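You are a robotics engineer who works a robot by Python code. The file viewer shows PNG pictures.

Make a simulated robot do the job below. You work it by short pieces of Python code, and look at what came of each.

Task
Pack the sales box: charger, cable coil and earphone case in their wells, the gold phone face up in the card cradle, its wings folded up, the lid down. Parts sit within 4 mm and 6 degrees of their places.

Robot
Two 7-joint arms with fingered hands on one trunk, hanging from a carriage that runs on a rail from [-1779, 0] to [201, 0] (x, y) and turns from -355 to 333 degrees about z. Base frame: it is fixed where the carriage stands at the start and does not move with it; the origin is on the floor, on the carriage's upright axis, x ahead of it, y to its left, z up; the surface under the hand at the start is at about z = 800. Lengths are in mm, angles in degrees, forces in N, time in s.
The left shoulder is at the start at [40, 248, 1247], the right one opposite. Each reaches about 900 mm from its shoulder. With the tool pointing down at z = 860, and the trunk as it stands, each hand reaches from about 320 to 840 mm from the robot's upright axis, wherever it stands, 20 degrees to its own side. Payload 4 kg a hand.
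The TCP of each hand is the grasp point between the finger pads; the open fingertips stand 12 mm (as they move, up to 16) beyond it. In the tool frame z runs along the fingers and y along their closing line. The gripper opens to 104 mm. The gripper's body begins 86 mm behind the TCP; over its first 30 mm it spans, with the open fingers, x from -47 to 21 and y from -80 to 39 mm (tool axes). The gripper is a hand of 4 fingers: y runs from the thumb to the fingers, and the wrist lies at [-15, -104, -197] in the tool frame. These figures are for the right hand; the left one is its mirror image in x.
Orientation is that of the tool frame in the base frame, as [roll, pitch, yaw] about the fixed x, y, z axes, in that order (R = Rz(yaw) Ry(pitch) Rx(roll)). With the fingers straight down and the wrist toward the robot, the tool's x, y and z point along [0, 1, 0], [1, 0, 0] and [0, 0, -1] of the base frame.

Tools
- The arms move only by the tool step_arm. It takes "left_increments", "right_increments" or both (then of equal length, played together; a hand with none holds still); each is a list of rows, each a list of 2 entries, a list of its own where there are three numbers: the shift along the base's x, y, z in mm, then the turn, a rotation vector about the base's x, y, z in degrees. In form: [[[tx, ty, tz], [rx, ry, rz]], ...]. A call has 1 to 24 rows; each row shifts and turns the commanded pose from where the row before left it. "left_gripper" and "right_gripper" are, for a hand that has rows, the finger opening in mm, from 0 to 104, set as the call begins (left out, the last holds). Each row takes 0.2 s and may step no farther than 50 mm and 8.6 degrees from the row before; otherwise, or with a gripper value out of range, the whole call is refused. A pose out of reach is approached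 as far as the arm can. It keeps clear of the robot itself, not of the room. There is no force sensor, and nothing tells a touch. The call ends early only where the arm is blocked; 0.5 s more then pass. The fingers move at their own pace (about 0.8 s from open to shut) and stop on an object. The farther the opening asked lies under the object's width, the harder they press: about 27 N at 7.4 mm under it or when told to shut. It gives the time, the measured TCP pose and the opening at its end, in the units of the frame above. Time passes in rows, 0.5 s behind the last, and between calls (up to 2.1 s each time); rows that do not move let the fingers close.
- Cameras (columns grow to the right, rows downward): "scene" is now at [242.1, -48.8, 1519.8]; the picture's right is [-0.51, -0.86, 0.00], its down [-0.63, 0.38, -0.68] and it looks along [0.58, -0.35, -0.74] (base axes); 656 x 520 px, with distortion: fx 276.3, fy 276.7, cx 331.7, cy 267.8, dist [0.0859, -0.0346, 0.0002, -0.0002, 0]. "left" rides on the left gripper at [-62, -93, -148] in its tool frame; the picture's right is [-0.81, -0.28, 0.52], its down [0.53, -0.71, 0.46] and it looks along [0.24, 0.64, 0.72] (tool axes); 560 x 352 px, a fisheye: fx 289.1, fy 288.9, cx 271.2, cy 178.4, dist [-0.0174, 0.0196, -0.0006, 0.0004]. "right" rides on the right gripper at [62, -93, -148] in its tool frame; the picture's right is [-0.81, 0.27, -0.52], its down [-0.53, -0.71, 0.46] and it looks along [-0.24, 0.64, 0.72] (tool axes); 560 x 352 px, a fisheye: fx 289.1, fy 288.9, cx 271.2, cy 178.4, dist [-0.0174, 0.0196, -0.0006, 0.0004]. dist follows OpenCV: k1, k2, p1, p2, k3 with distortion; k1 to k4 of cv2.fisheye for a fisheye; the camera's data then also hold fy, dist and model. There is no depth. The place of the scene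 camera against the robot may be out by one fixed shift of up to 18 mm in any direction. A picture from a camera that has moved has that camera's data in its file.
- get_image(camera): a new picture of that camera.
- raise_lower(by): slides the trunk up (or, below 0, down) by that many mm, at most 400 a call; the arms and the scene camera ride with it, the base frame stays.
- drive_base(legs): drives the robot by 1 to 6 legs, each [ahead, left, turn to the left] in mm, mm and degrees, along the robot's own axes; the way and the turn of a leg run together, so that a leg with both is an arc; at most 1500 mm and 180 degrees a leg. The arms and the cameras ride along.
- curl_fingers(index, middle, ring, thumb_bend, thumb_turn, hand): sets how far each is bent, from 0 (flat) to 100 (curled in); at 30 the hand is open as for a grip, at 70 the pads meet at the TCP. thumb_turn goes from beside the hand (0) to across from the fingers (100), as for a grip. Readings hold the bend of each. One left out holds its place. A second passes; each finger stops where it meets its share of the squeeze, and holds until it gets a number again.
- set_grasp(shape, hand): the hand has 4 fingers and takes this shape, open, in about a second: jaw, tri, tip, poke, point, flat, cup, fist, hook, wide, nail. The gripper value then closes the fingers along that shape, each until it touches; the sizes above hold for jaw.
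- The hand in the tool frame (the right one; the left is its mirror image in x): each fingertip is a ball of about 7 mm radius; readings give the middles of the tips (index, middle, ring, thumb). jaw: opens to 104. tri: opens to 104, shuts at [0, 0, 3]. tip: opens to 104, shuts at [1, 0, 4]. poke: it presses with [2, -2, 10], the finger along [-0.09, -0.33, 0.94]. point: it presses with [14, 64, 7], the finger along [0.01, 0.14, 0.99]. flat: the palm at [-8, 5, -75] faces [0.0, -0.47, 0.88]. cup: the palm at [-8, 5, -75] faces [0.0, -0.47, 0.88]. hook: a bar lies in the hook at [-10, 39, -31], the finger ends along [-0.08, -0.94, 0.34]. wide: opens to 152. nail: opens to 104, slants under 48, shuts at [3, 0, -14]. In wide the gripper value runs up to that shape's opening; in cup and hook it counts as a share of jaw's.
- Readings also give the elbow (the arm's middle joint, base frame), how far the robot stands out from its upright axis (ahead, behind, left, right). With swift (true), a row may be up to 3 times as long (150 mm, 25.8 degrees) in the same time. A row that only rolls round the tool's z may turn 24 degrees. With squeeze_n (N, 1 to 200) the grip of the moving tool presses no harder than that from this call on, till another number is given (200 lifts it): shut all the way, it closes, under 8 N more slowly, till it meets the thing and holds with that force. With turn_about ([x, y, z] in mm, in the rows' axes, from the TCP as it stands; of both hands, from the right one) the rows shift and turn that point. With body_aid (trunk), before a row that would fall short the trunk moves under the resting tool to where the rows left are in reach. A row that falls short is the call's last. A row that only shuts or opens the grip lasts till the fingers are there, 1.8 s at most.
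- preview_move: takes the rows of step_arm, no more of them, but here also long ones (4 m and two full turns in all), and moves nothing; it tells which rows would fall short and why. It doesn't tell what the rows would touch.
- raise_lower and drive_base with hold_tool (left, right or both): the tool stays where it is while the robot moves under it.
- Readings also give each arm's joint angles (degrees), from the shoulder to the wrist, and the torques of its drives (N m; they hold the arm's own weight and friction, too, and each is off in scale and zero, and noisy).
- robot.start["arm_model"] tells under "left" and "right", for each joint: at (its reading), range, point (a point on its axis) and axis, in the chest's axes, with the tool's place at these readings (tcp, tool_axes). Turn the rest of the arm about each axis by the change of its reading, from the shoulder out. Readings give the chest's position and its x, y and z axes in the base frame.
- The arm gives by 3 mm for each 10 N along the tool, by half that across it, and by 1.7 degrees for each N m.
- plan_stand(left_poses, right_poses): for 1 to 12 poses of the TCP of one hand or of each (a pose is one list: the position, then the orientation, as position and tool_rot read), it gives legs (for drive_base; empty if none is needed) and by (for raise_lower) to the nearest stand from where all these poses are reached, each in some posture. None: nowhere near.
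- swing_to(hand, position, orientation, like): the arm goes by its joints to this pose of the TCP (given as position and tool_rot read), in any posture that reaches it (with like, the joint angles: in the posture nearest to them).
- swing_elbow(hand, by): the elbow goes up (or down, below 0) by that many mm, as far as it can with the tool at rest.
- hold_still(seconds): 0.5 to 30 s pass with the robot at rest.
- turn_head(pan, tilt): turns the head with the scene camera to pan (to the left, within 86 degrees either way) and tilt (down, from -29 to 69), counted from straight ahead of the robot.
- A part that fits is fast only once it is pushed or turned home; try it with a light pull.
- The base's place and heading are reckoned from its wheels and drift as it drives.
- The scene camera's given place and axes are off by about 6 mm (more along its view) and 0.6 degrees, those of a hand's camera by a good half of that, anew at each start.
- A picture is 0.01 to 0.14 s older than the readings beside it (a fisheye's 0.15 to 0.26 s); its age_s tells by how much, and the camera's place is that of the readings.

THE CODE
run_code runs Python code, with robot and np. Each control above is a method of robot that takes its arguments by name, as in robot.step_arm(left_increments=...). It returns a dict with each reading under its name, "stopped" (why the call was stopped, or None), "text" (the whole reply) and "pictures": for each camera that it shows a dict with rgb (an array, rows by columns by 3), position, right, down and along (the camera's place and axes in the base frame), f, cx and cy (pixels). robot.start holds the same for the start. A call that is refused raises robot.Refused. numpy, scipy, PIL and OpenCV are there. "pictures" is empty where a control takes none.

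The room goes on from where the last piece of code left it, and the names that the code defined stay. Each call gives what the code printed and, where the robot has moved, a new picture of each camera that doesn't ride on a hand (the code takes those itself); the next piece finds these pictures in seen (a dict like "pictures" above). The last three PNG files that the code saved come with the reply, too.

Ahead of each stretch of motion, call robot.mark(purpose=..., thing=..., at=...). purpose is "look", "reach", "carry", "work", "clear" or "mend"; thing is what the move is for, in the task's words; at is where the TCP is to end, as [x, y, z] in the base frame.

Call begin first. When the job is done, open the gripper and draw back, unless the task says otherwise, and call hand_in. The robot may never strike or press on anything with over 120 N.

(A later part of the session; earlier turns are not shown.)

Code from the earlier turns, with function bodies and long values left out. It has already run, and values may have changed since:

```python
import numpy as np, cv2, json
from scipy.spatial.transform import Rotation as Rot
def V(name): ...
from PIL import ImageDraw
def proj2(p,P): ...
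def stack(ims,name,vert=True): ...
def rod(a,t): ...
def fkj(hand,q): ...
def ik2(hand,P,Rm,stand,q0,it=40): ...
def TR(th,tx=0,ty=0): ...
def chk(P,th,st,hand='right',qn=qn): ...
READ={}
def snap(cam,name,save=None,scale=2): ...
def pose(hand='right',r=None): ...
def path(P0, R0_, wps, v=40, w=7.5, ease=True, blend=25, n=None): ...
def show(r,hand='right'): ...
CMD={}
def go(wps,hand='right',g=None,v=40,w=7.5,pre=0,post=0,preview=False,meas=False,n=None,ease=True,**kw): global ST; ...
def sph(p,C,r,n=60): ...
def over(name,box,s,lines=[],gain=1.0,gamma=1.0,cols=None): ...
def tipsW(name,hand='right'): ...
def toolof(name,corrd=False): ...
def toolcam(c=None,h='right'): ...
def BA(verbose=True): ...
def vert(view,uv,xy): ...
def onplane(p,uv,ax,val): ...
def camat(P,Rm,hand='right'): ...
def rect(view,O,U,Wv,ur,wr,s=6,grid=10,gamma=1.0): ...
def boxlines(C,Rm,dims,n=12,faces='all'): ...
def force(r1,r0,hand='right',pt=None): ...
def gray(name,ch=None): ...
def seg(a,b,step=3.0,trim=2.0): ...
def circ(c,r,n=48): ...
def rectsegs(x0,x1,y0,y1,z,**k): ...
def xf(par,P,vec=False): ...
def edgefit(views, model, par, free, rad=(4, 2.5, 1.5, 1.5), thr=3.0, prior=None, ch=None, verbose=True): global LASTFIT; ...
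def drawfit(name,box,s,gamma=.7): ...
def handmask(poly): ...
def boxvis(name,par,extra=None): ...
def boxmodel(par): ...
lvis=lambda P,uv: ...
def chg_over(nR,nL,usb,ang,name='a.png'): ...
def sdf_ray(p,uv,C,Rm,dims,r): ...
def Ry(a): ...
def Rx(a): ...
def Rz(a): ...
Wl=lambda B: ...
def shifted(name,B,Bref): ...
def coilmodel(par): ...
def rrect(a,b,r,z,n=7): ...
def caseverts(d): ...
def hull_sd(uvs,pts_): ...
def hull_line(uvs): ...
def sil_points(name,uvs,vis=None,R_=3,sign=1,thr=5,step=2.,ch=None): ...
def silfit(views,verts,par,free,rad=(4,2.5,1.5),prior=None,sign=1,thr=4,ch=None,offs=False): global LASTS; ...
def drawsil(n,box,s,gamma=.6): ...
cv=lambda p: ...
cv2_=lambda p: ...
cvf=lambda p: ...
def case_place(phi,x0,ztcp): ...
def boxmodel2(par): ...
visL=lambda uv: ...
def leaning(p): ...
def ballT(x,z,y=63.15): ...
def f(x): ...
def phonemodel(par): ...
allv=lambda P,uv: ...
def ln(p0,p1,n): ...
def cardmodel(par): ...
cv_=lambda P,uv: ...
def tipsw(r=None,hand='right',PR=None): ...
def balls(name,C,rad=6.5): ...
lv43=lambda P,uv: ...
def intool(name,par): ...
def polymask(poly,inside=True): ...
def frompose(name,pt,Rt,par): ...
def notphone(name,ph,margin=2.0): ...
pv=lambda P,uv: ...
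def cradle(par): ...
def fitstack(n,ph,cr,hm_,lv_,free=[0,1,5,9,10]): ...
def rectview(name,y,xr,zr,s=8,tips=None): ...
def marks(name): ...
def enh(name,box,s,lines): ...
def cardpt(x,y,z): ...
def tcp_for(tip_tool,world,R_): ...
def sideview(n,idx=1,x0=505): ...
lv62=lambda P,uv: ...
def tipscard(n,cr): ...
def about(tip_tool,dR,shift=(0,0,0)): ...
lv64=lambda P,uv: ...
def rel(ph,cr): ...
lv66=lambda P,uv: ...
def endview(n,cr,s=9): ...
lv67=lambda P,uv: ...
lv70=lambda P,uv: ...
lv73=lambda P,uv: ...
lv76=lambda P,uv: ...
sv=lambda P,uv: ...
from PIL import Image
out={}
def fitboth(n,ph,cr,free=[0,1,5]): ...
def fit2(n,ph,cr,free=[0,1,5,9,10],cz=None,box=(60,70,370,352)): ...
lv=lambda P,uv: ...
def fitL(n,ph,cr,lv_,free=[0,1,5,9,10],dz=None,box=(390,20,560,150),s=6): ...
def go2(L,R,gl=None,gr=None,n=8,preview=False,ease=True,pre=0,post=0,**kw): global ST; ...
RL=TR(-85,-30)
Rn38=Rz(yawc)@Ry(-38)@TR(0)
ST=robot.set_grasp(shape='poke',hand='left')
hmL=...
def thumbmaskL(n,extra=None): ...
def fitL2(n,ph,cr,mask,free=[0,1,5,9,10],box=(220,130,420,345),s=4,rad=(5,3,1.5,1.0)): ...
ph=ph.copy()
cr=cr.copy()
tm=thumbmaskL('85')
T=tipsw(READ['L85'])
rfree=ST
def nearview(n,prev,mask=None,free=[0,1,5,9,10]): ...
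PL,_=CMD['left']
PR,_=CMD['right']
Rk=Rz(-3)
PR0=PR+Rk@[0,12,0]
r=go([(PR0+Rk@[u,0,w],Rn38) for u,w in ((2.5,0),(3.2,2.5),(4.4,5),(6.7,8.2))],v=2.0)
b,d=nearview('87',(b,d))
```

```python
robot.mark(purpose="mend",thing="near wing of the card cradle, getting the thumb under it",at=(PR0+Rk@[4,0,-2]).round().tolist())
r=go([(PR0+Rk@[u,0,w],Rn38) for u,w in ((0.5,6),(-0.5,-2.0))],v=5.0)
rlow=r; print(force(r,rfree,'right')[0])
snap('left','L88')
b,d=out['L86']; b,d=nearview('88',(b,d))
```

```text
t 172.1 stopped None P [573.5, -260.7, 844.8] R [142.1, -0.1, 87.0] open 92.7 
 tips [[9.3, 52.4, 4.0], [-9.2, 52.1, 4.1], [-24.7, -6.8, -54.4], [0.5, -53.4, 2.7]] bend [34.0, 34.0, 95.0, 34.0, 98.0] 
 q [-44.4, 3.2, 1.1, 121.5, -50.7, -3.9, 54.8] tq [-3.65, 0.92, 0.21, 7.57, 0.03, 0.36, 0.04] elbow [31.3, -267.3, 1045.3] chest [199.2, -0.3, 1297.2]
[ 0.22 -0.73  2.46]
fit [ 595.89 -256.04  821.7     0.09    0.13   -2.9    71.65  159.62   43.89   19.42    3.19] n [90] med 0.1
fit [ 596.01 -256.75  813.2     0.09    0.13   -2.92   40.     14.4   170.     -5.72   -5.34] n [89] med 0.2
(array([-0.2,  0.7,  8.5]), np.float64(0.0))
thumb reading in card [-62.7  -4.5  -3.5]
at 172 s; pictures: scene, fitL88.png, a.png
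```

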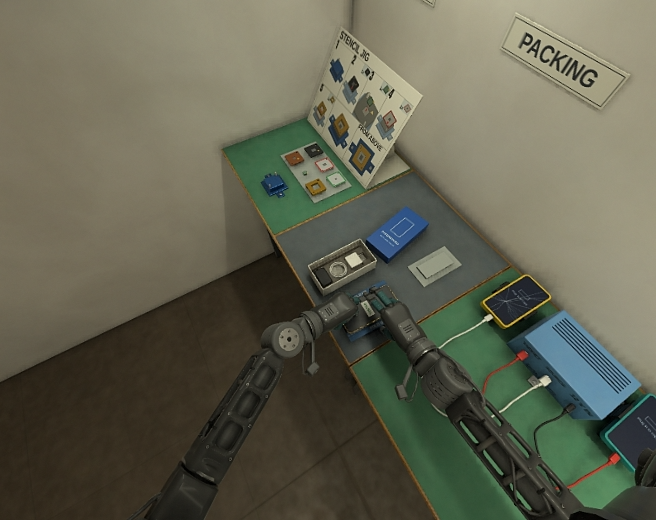

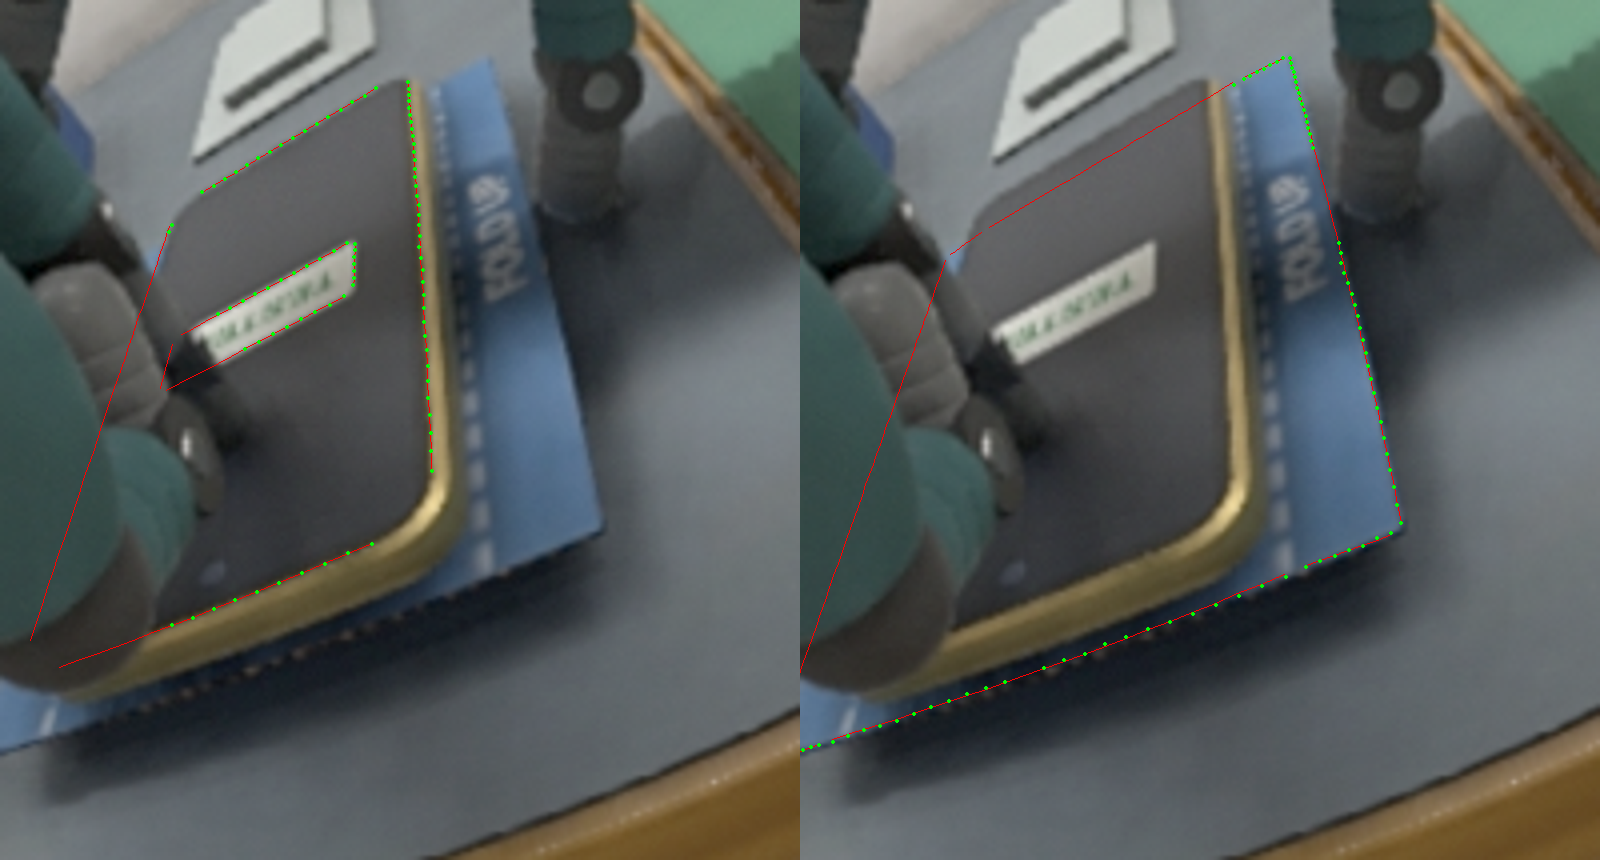

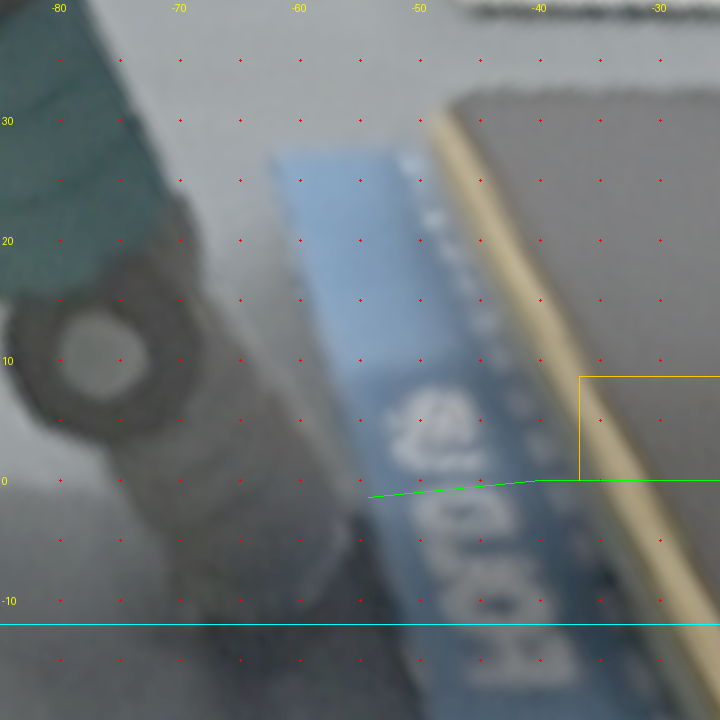

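```python
r=go([(PR0+Rk@[u,0,w],Rn38) for u,w in ((4.0,-1.5),)],v=2.0)
print(force(r,rfree,'right')[0],force(r,rfree,'left')[0])
snap('left','L89'); snap('right','R89','b.png')
b,d=out['L88']; b,d=nearview('89',(b,d))
```

```text
t 173.4 stopped None P [577.3, -258.9, 844.7] R [142.4, -0.2, 87.2] open 92.6 
 tips [[9.3, 52.4, 4.0], [-9.2, 52.1, 4.1], [-24.7, -6.8, -54.4], [-0.1, -55.6, 1.9]] bend [34.0, 34.0, 95.0, 35.0, 98.0] 
 q [-43.8, 4.9, 0.4, 121.6, -49.8, -5.7, 55.0] tq [-2.59, 1.05, 0.17, 6.86, -0.02, 0.47, 0.02] elbow [34.7, -274.6, 1040.3] chest [199.0, -0.2, 1297.2]
[-4.33 -1.44  5.19] [0.71 1.02 9.51]
fit [ 598.02 -256.53  821.98    0.      0.12   -2.81   71.65  159.62   43.89   19.42    3.19] n [90] med 0.1
fit [ 598.21 -257.29  813.48    0.      0.12   -2.85   40.     14.4   170.     -5.71   -5.88] n [92] med 0.19
(array([-0.2,  0.8,  8.5]), np.float64(0.0))
thumb reading in card [-63.7  -2.7  -4.3]
at 173 s; pictures: scene, b.png, fitL89.png, a.png
```

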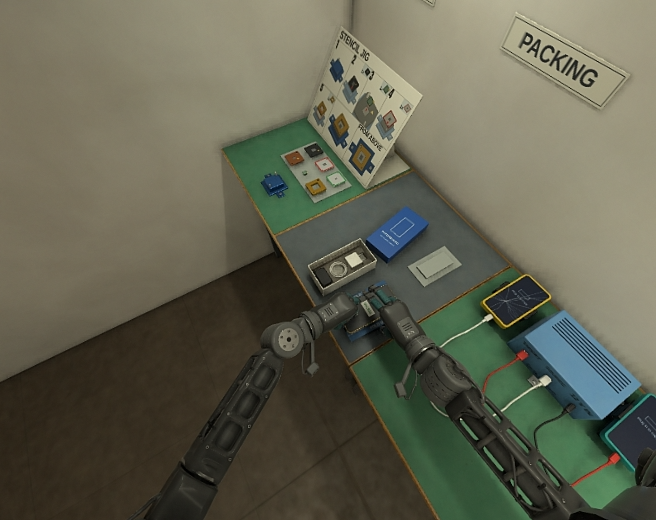

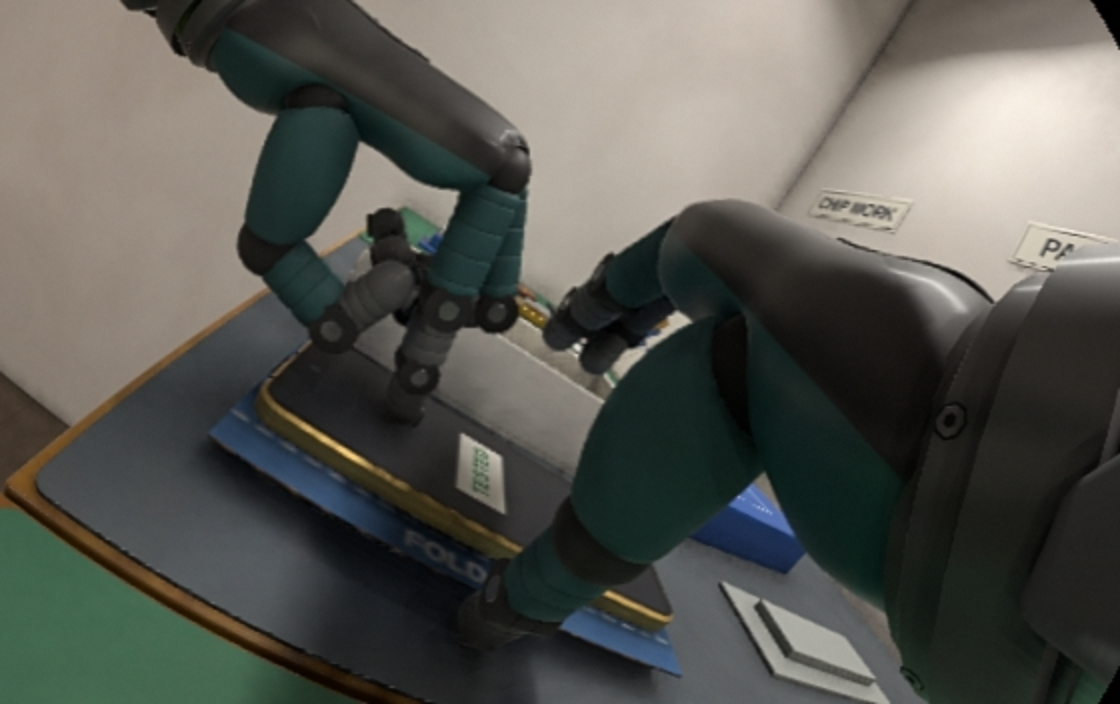

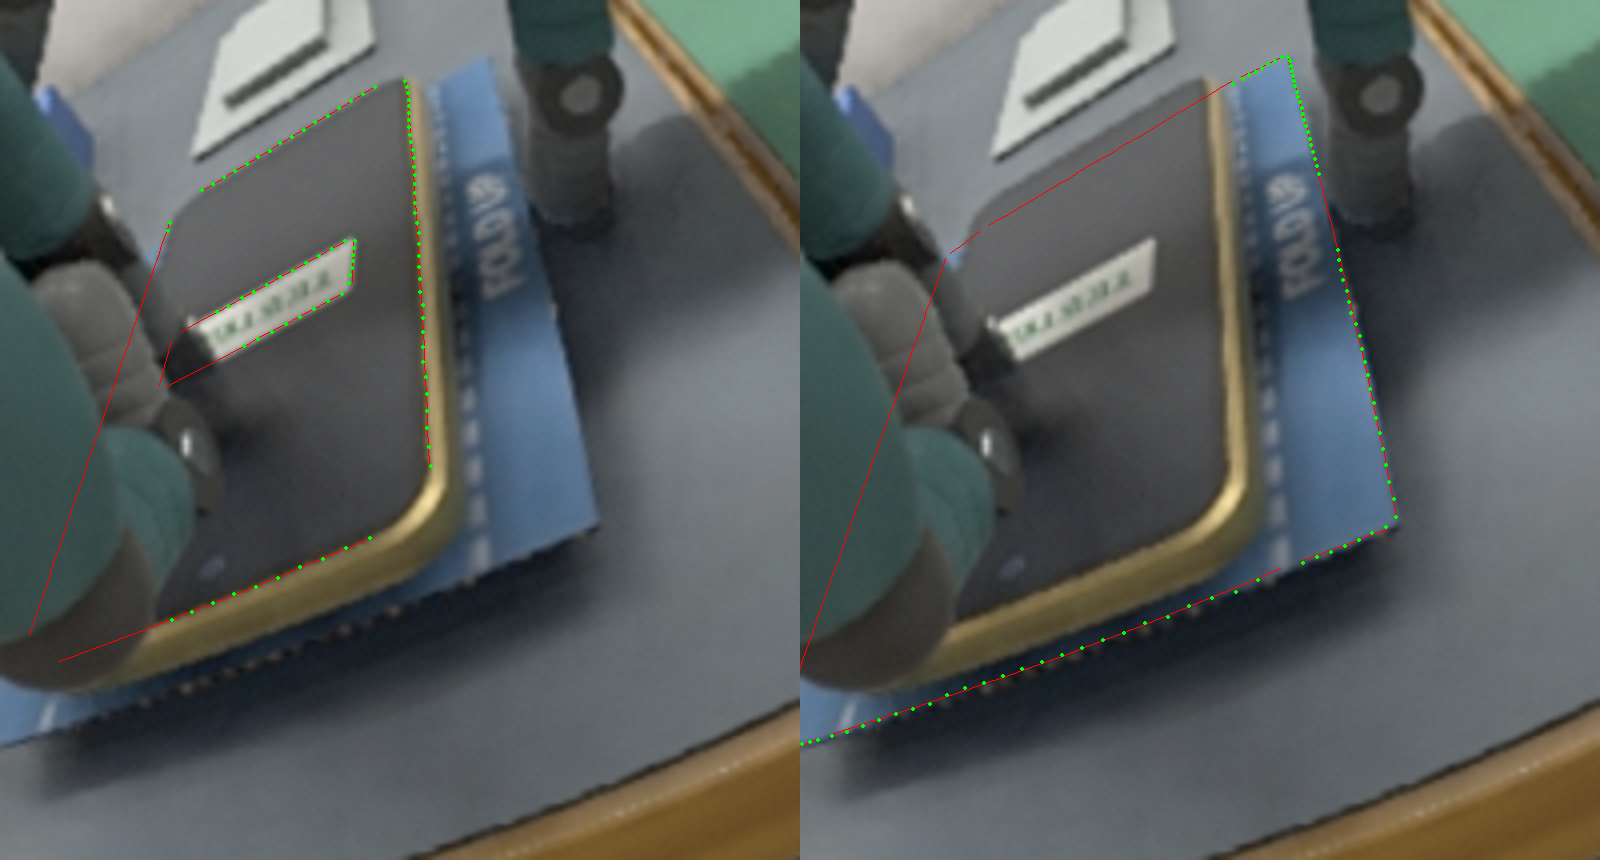

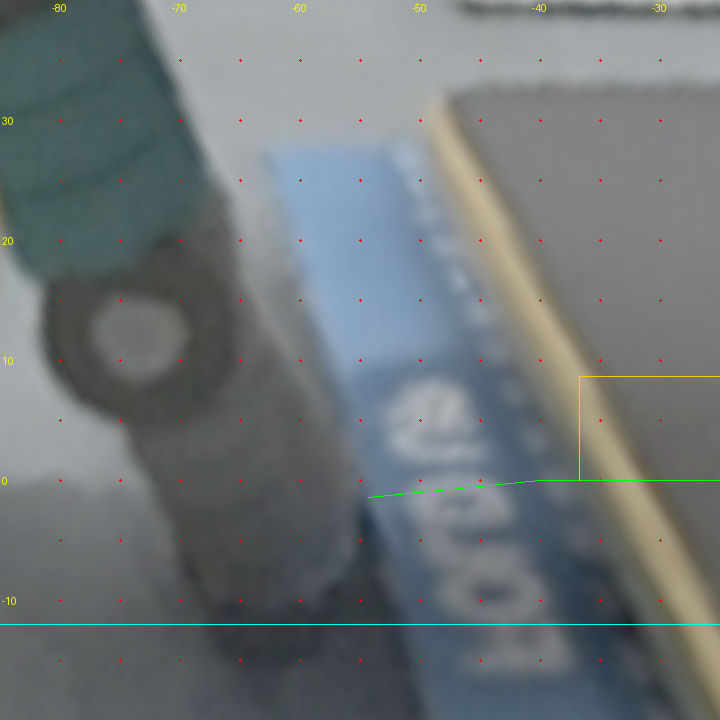

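```python
robot.mark(purpose="work",thing="near wing of the card cradle, folding it up",at=[590,-260,858])
PL,_=CMD['left']
r=go2([(PL+[0,-0.5,-4],RL)],[(PR0+Rk@[u,0,w],Rn38) for u,w in ((5.0,0.5),(6.0,3.0))],n=4)
print(force(r,rfree,'right')[0],force(r,rfree,'left')[0])
snap('left','L90'); snap('right','R90','b.png')
b,d=out['L89']; d=d.copy(); d[9]=8; b,d=nearview('90',(b,d))
```

```text
t 174.7 stopped None P [604.3, -217.8, 826.9] R [149.3, -0.2, 4.8] open 0.0 
 tips [[-2.7, -0.9, 1.9], [8.8, -4.7, -47.0], [25.1, -7.6, -54.9], [-5.8, -3.4, -40.7]] bend [71.0, 93.0, 95.0, 100.0, 100.0] 
 q [27.2, 6.3, -63.4, 74.5, 84.7, -31.3, -65.2] tq [6.62, 0.45, -0.38, 0.98, -1.37, -0.71, -0.36] elbow [402.0, 255.3, 1015.9] chest [198.9, 0.1, 1297.3]
t 174.7 stopped None P [579.4, -259.9, 847.5] R [142.4, -0.2, 87.3] open 93.5 
 tips [[9.3, 52.4, 4.0], [-9.2, 52.1, 4.1], [-24.7, -6.8, -54.4], [0.1, -55.4, 3.0]] bend [34.0, 34.0, 95.0, 34.0, 97.0] 
 q [-43.5, 5.2, 0.2, 121.9, -49.6, -6.2, 54.9] tq [-1.16, 0.39, 0.99, 9.79, -0.1, 0.97, 0.09] elbow [38.5, -277.0, 1040.9] chest [198.9, 0.1, 1297.3]
[-3.   -0.57 -0.84] [-0.36  2.07 17.87]
fit [ 596.1  -256.59  822.48    0.04    0.29   -2.74   71.65  159.62   43.89   19.42    3.19] n [89] med 0.1
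fit [ 596.28 -257.24  813.98    0.04    0.29   -2.77   40.     14.4   170.     -1.91   -5.9 ] n [78] med 0.3
(array([-0.3,  0.6,  8.5]), np.float64(0.0))
thumb reading in card [-58.8  -3.3  -3. ]
at 175 s; pictures: scene, b.png, fitL90.png, a.png
```

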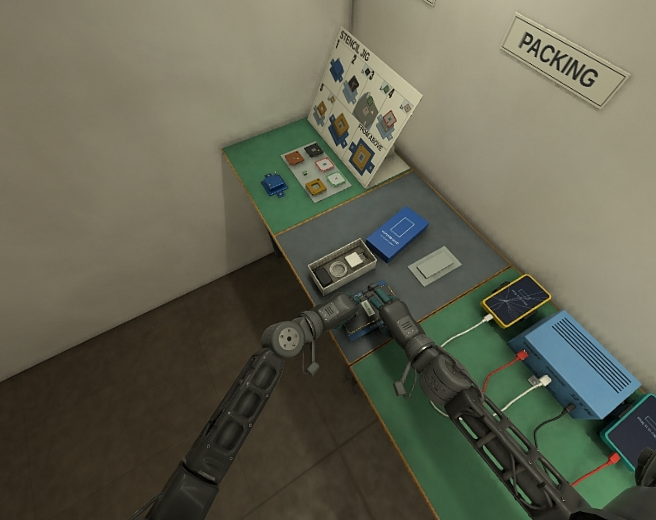

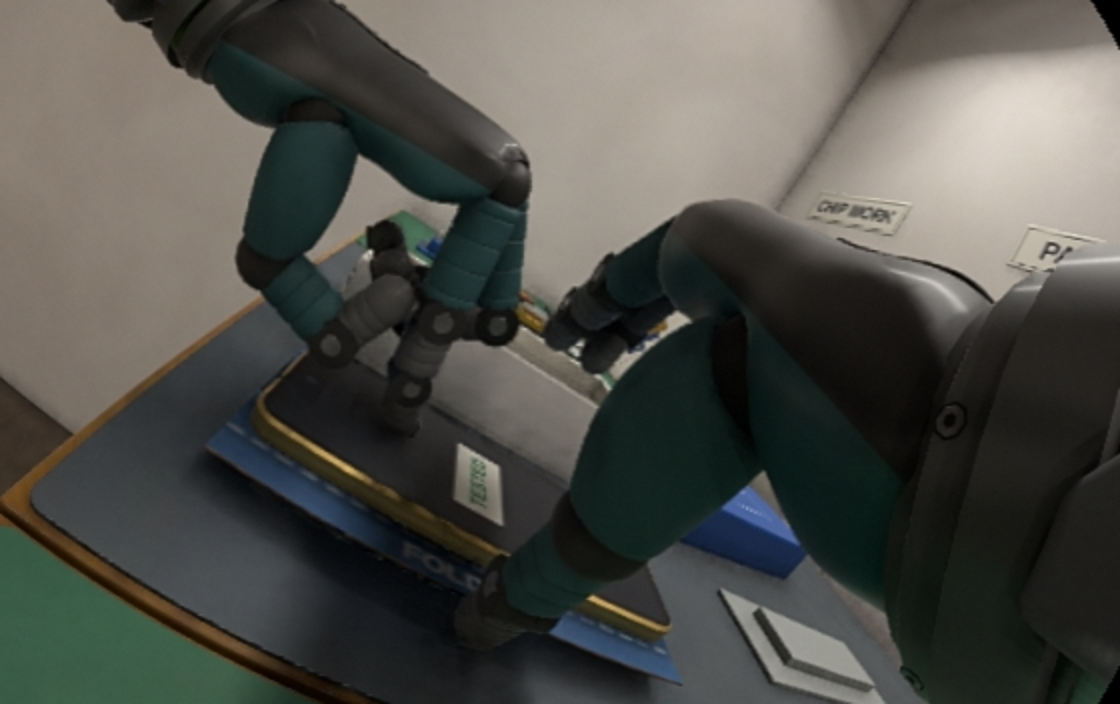

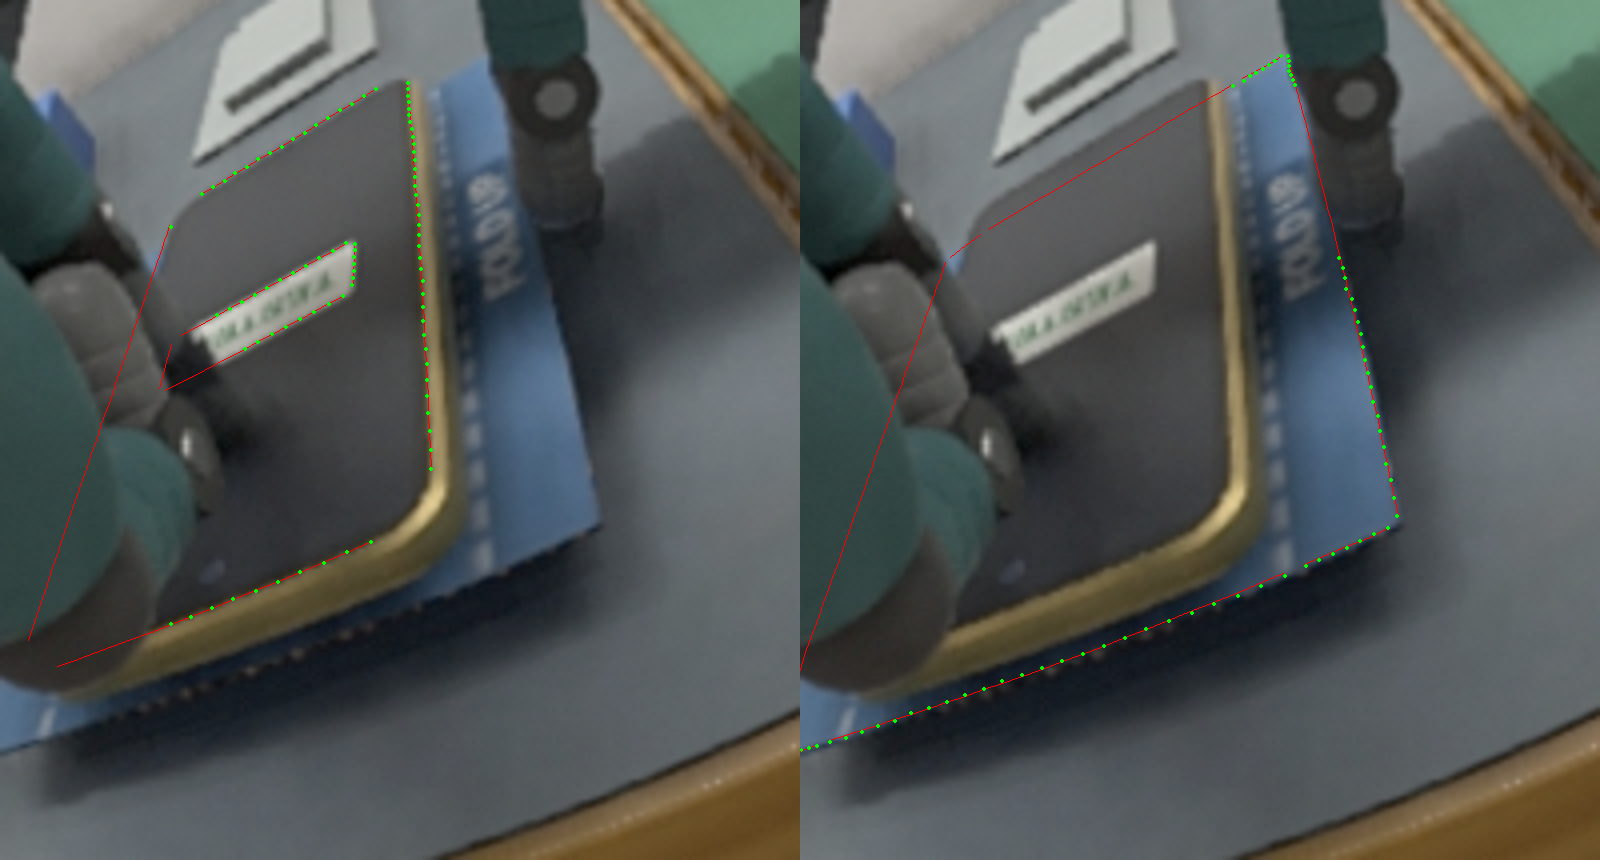

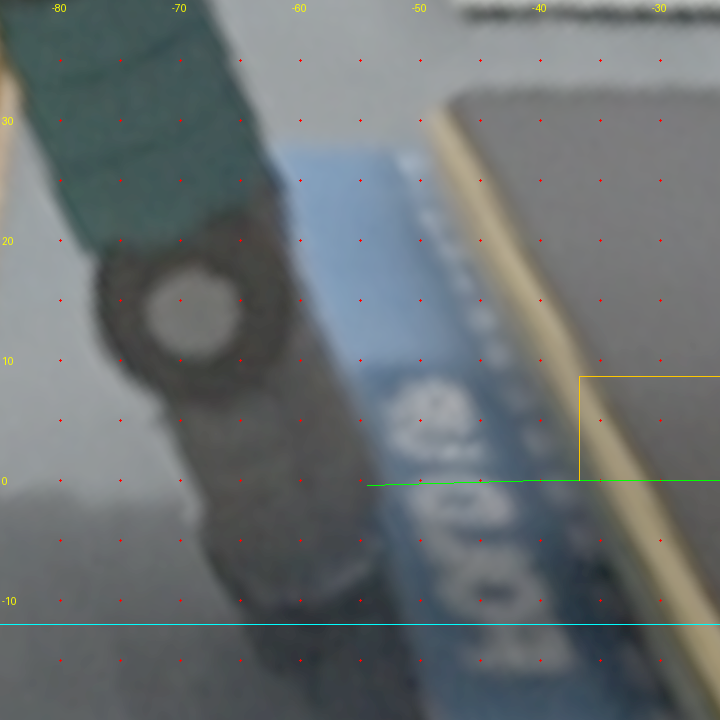

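```python
r=go([(PR0+Rk@[u,0,w],Rn38) for u,w in ((8.5,6.0),)],v=2.0)
print(force(r,rfree,'right')[0],force(r,rfree,'left')[0])
snap('left','L91'); snap('right','R91','b.png')
b,d=out['L90']; d=d.copy(); d[9]=12; b,d=nearview('91',(b,d))
```

```text
t 176.1 stopped None P [579.7, -260.7, 850.3] R [142.1, 0.1, 87.1] open 93.0 
 tips [[9.3, 52.4, 4.0], [-9.2, 52.1, 4.1], [-24.7, -6.8, -54.4], [-1.1, -54.9, 3.2]] bend [34.0, 34.0, 95.0, 34.0, 98.0] 
 q [-43.3, 5.6, 0.1, 122.2, -49.4, -6.7, 54.8] tq [-0.69, 1.41, 0.7, 10.14, 0.01, 0.93, 0.12] elbow [36.9, -281.8, 1041.3] chest [198.7, 0.4, 1297.2]
[-3.87 -0.41 -0.95] [ 0.73  3.59 16.01]
fit [ 599.2  -256.61  821.36    0.11    0.12   -1.03   71.65  159.62   43.89   19.42    3.19] n [87] med 0.09
fit [ 599.45 -257.2   812.86    0.11    0.12   -1.21   40.     14.4   170.      4.66   -7.08] n [82] med 0.23
(array([-0.3,  0.6,  8.5]), np.float64(0.2))
thumb reading in card [-61.   -3.9   1.1]
at 176 s; pictures: scene, b.png, fitL91.png, a.png
```

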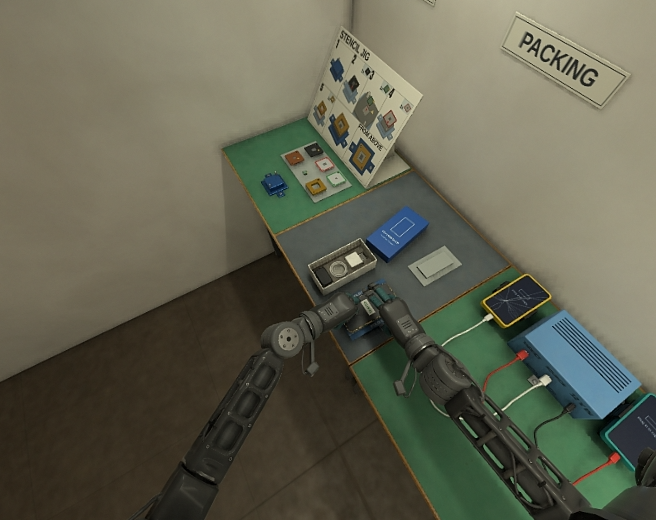

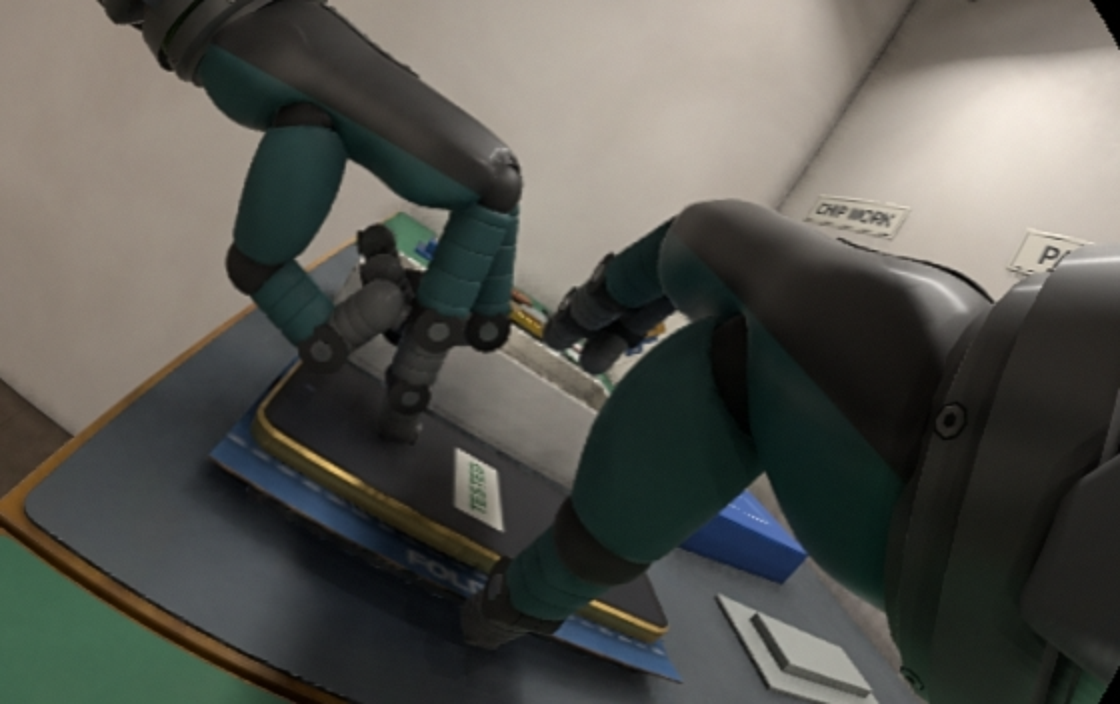

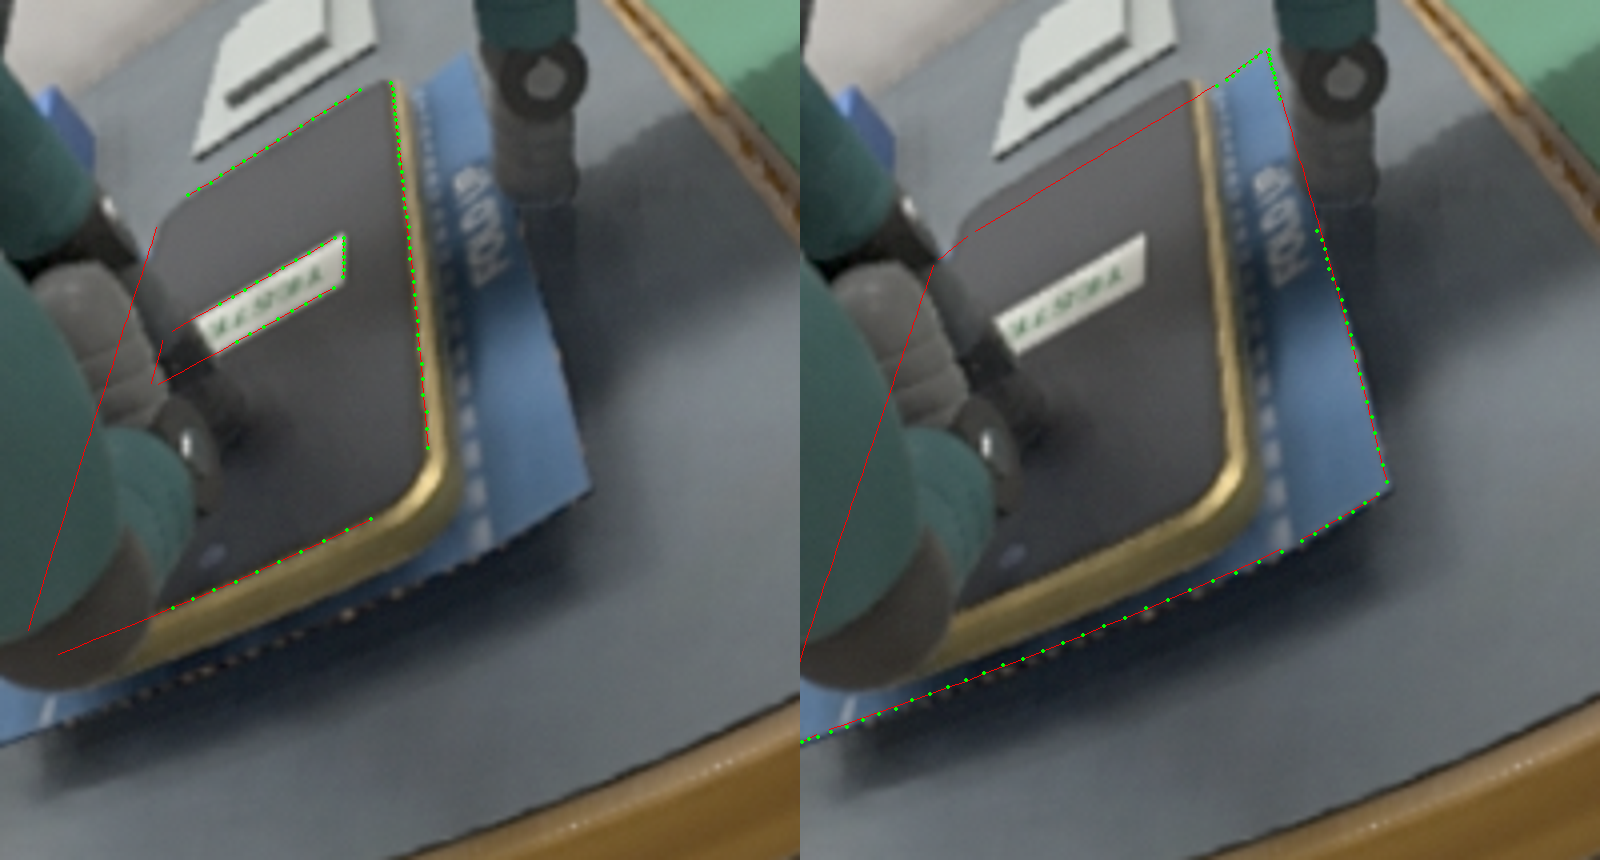

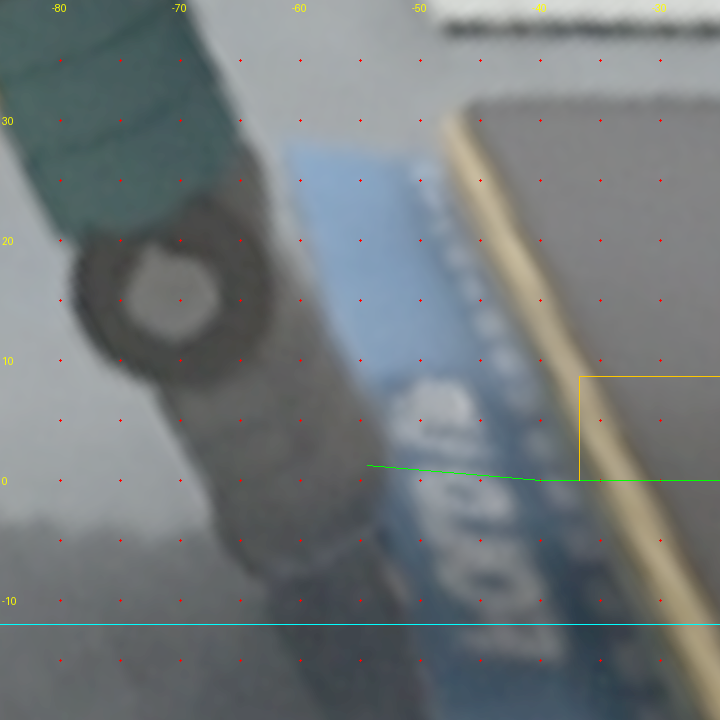

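```python
r=go([(PR0+Rk@[u,0,w],Rn38) for u,w in ((9.6,8.7),(11.4,11.0))],v=2.0)
print(force(r,rfree,'right')[0],force(r,rfree,'left')[0])
snap('left','L92'); snap('right','R92','b.png')
b,d=out['L91']; d=d.copy(); d[9]=30; b,d=nearview('92',(b,d))
```

```text
t 177.6 stopped None P [584.7, -258.9, 855.3] R [141.8, 0.1, 87.1] open 90.7 
 tips [[9.3, 52.4, 4.0], [-9.2, 52.1, 4.1], [-24.7, -6.8, -54.4], [0.3, -52.6, 3.6]] bend [34.0, 34.0, 95.0, 37.0, 98.0] 
 q [-42.8, 6.7, -0.5, 122.8, -48.7, -8.0, 54.7] tq [-1.63, 0.61, 1.02, 8.84, -0.14, 0.81, 0.06] elbow [42.1, -281.9, 1040.2] chest [199.1, 0.4, 1297.2]
[-3.49 -0.58  0.91] [-0.73  4.77 16.48]
fit [ 599.25 -256.62  821.67    0.17    0.09   -1.06   71.65  159.62   43.89   19.42    3.19] n [87] med 0.1
fit [ 599.67 -257.2   813.17    0.17    0.09   -1.04   40.     14.4   170.     -0.54   -7.57] n [65] med 0.26
(array([-0.4,  0.6,  8.5]), np.float64(-0.0))
thumb reading in card [-54.   -0.4   6.7]
at 178 s; pictures: scene, b.png, fitL92.png, a.png
```

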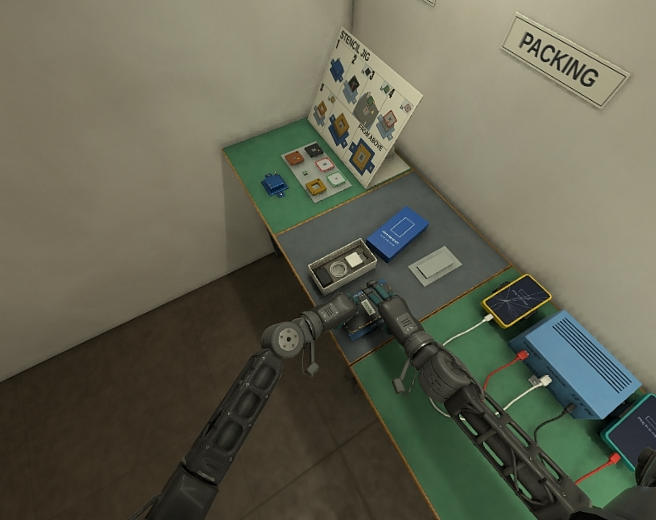

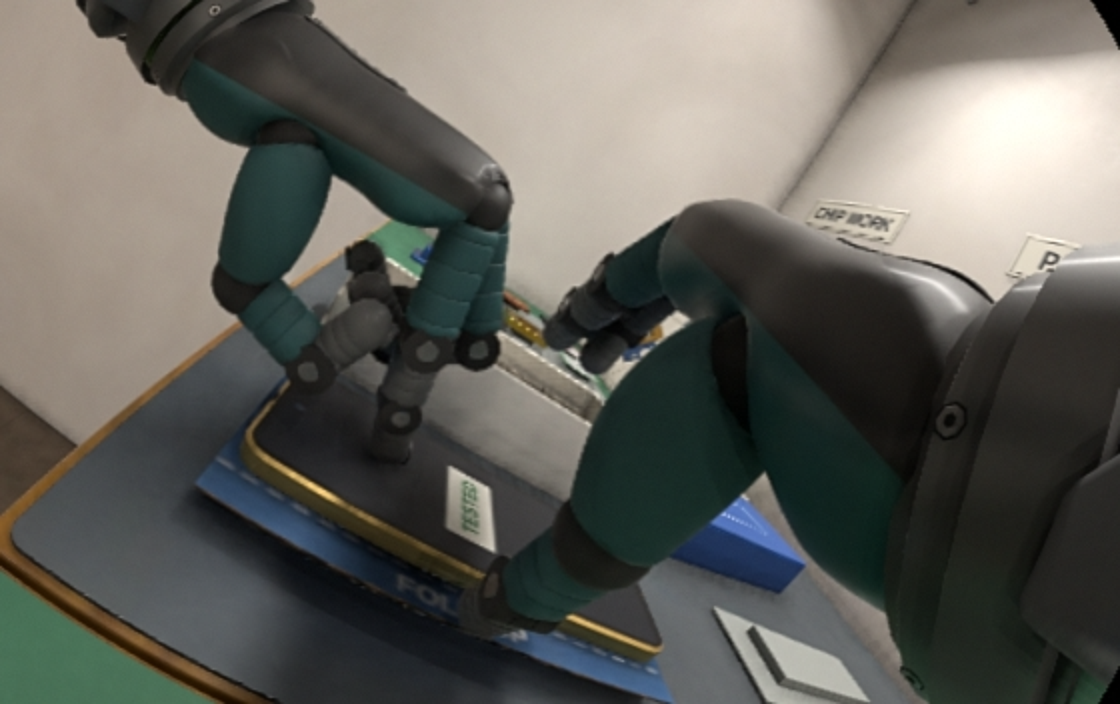

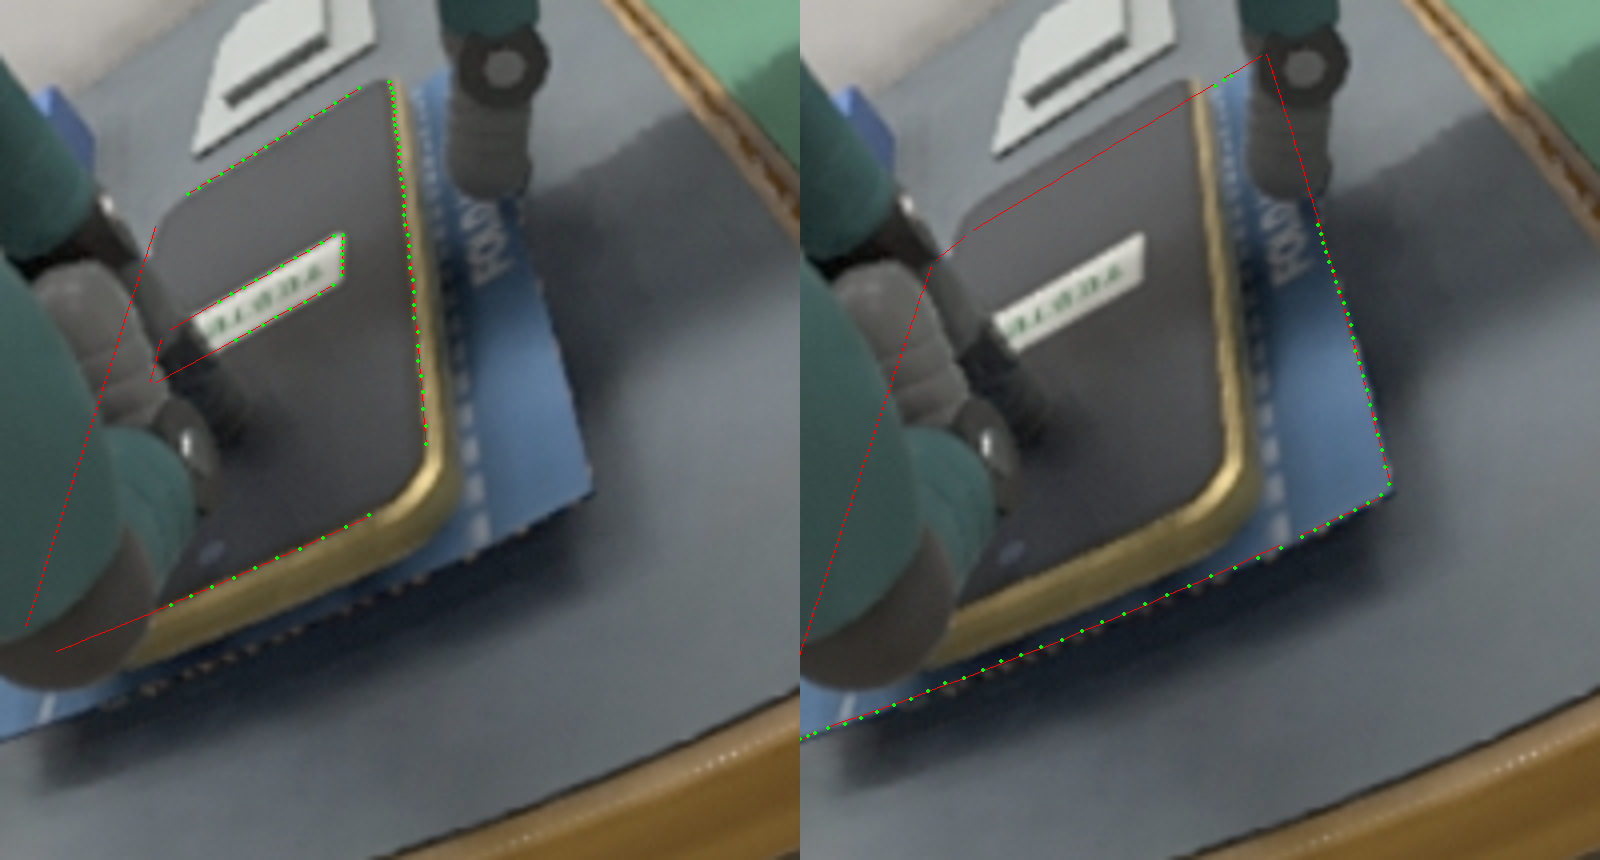

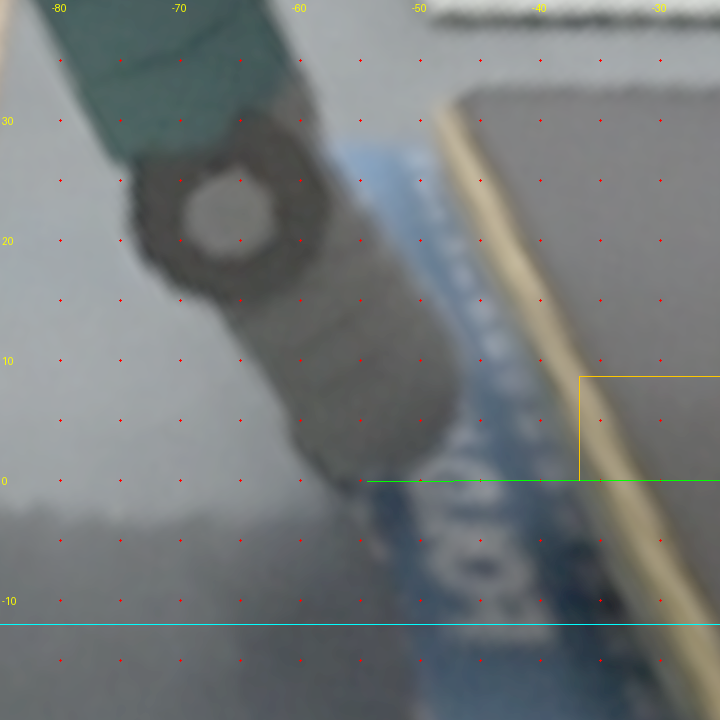

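```python
Cc0=np.array([599.0,-257.2,813.5]); yawc=-1.1
Rn=Rz(yawc)@Ry(-38)@TR(0); th50=np.array([0,-32.5,3.5])
Pa=tcp_for(th50,cardpt(-66,0,12),Rn); Pb=tcp_for(th50,cardpt(-66,0,-1.5),Rn)
robot.mark(purpose="mend",thing="near wing of the card cradle, getting the thumb under it",at=Pb.round().tolist())
r=go([(Pa,Rn),(Pb,Rn)],g=50,v=8,pre=1)
rfr=r; print(force(r,rfree,'right')[0],force(r,rfree,'left')[0])
snap('left','L93'); snap('right','R93','b.png')
b,d=out['L92']; b,d=nearview('93',(b,d))
```

```text
t 184.6 stopped None P [557.1, -257.8, 836.1] R [141.7, -0.1, 88.8] open 49.6 
 tips [[8.7, 31.1, 3.2], [-8.8, 31.6, 3.3], [-24.7, -6.8, -54.4], [0.4, -33.4, 3.1]] bend [51.0, 51.0, 95.0, 50.0, 100.0] 
 q [-46.7, 0.2, 3.0, 120.6, -50.9, 2.1, 52.8] tq [-2.66, 0.78, 0.43, 8.33, 0.11, 0.61, 0.05] elbow [24.4, -250.7, 1051.5] chest [198.1, 0.2, 1295.5]
[-1.07 -0.92  1.37] [ 0.37  3.94 15.95]
fit [ 600.43 -257.71  822.53    0.16    0.11    0.65   71.65  159.62   43.89   19.42    3.19] n [82] med 0.1
fit [ 600.74 -258.26  814.03    0.16    0.11    0.52   40.     14.4   170.     -1.65   -7.49] n [99] med 0.2
(array([-0.3,  0.6,  8.5]), np.float64(0.1))
thumb reading in card [-67.9   2.   -1.2]
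at 185 s; pictures: scene, b.png, fitL93.png, a.png
```

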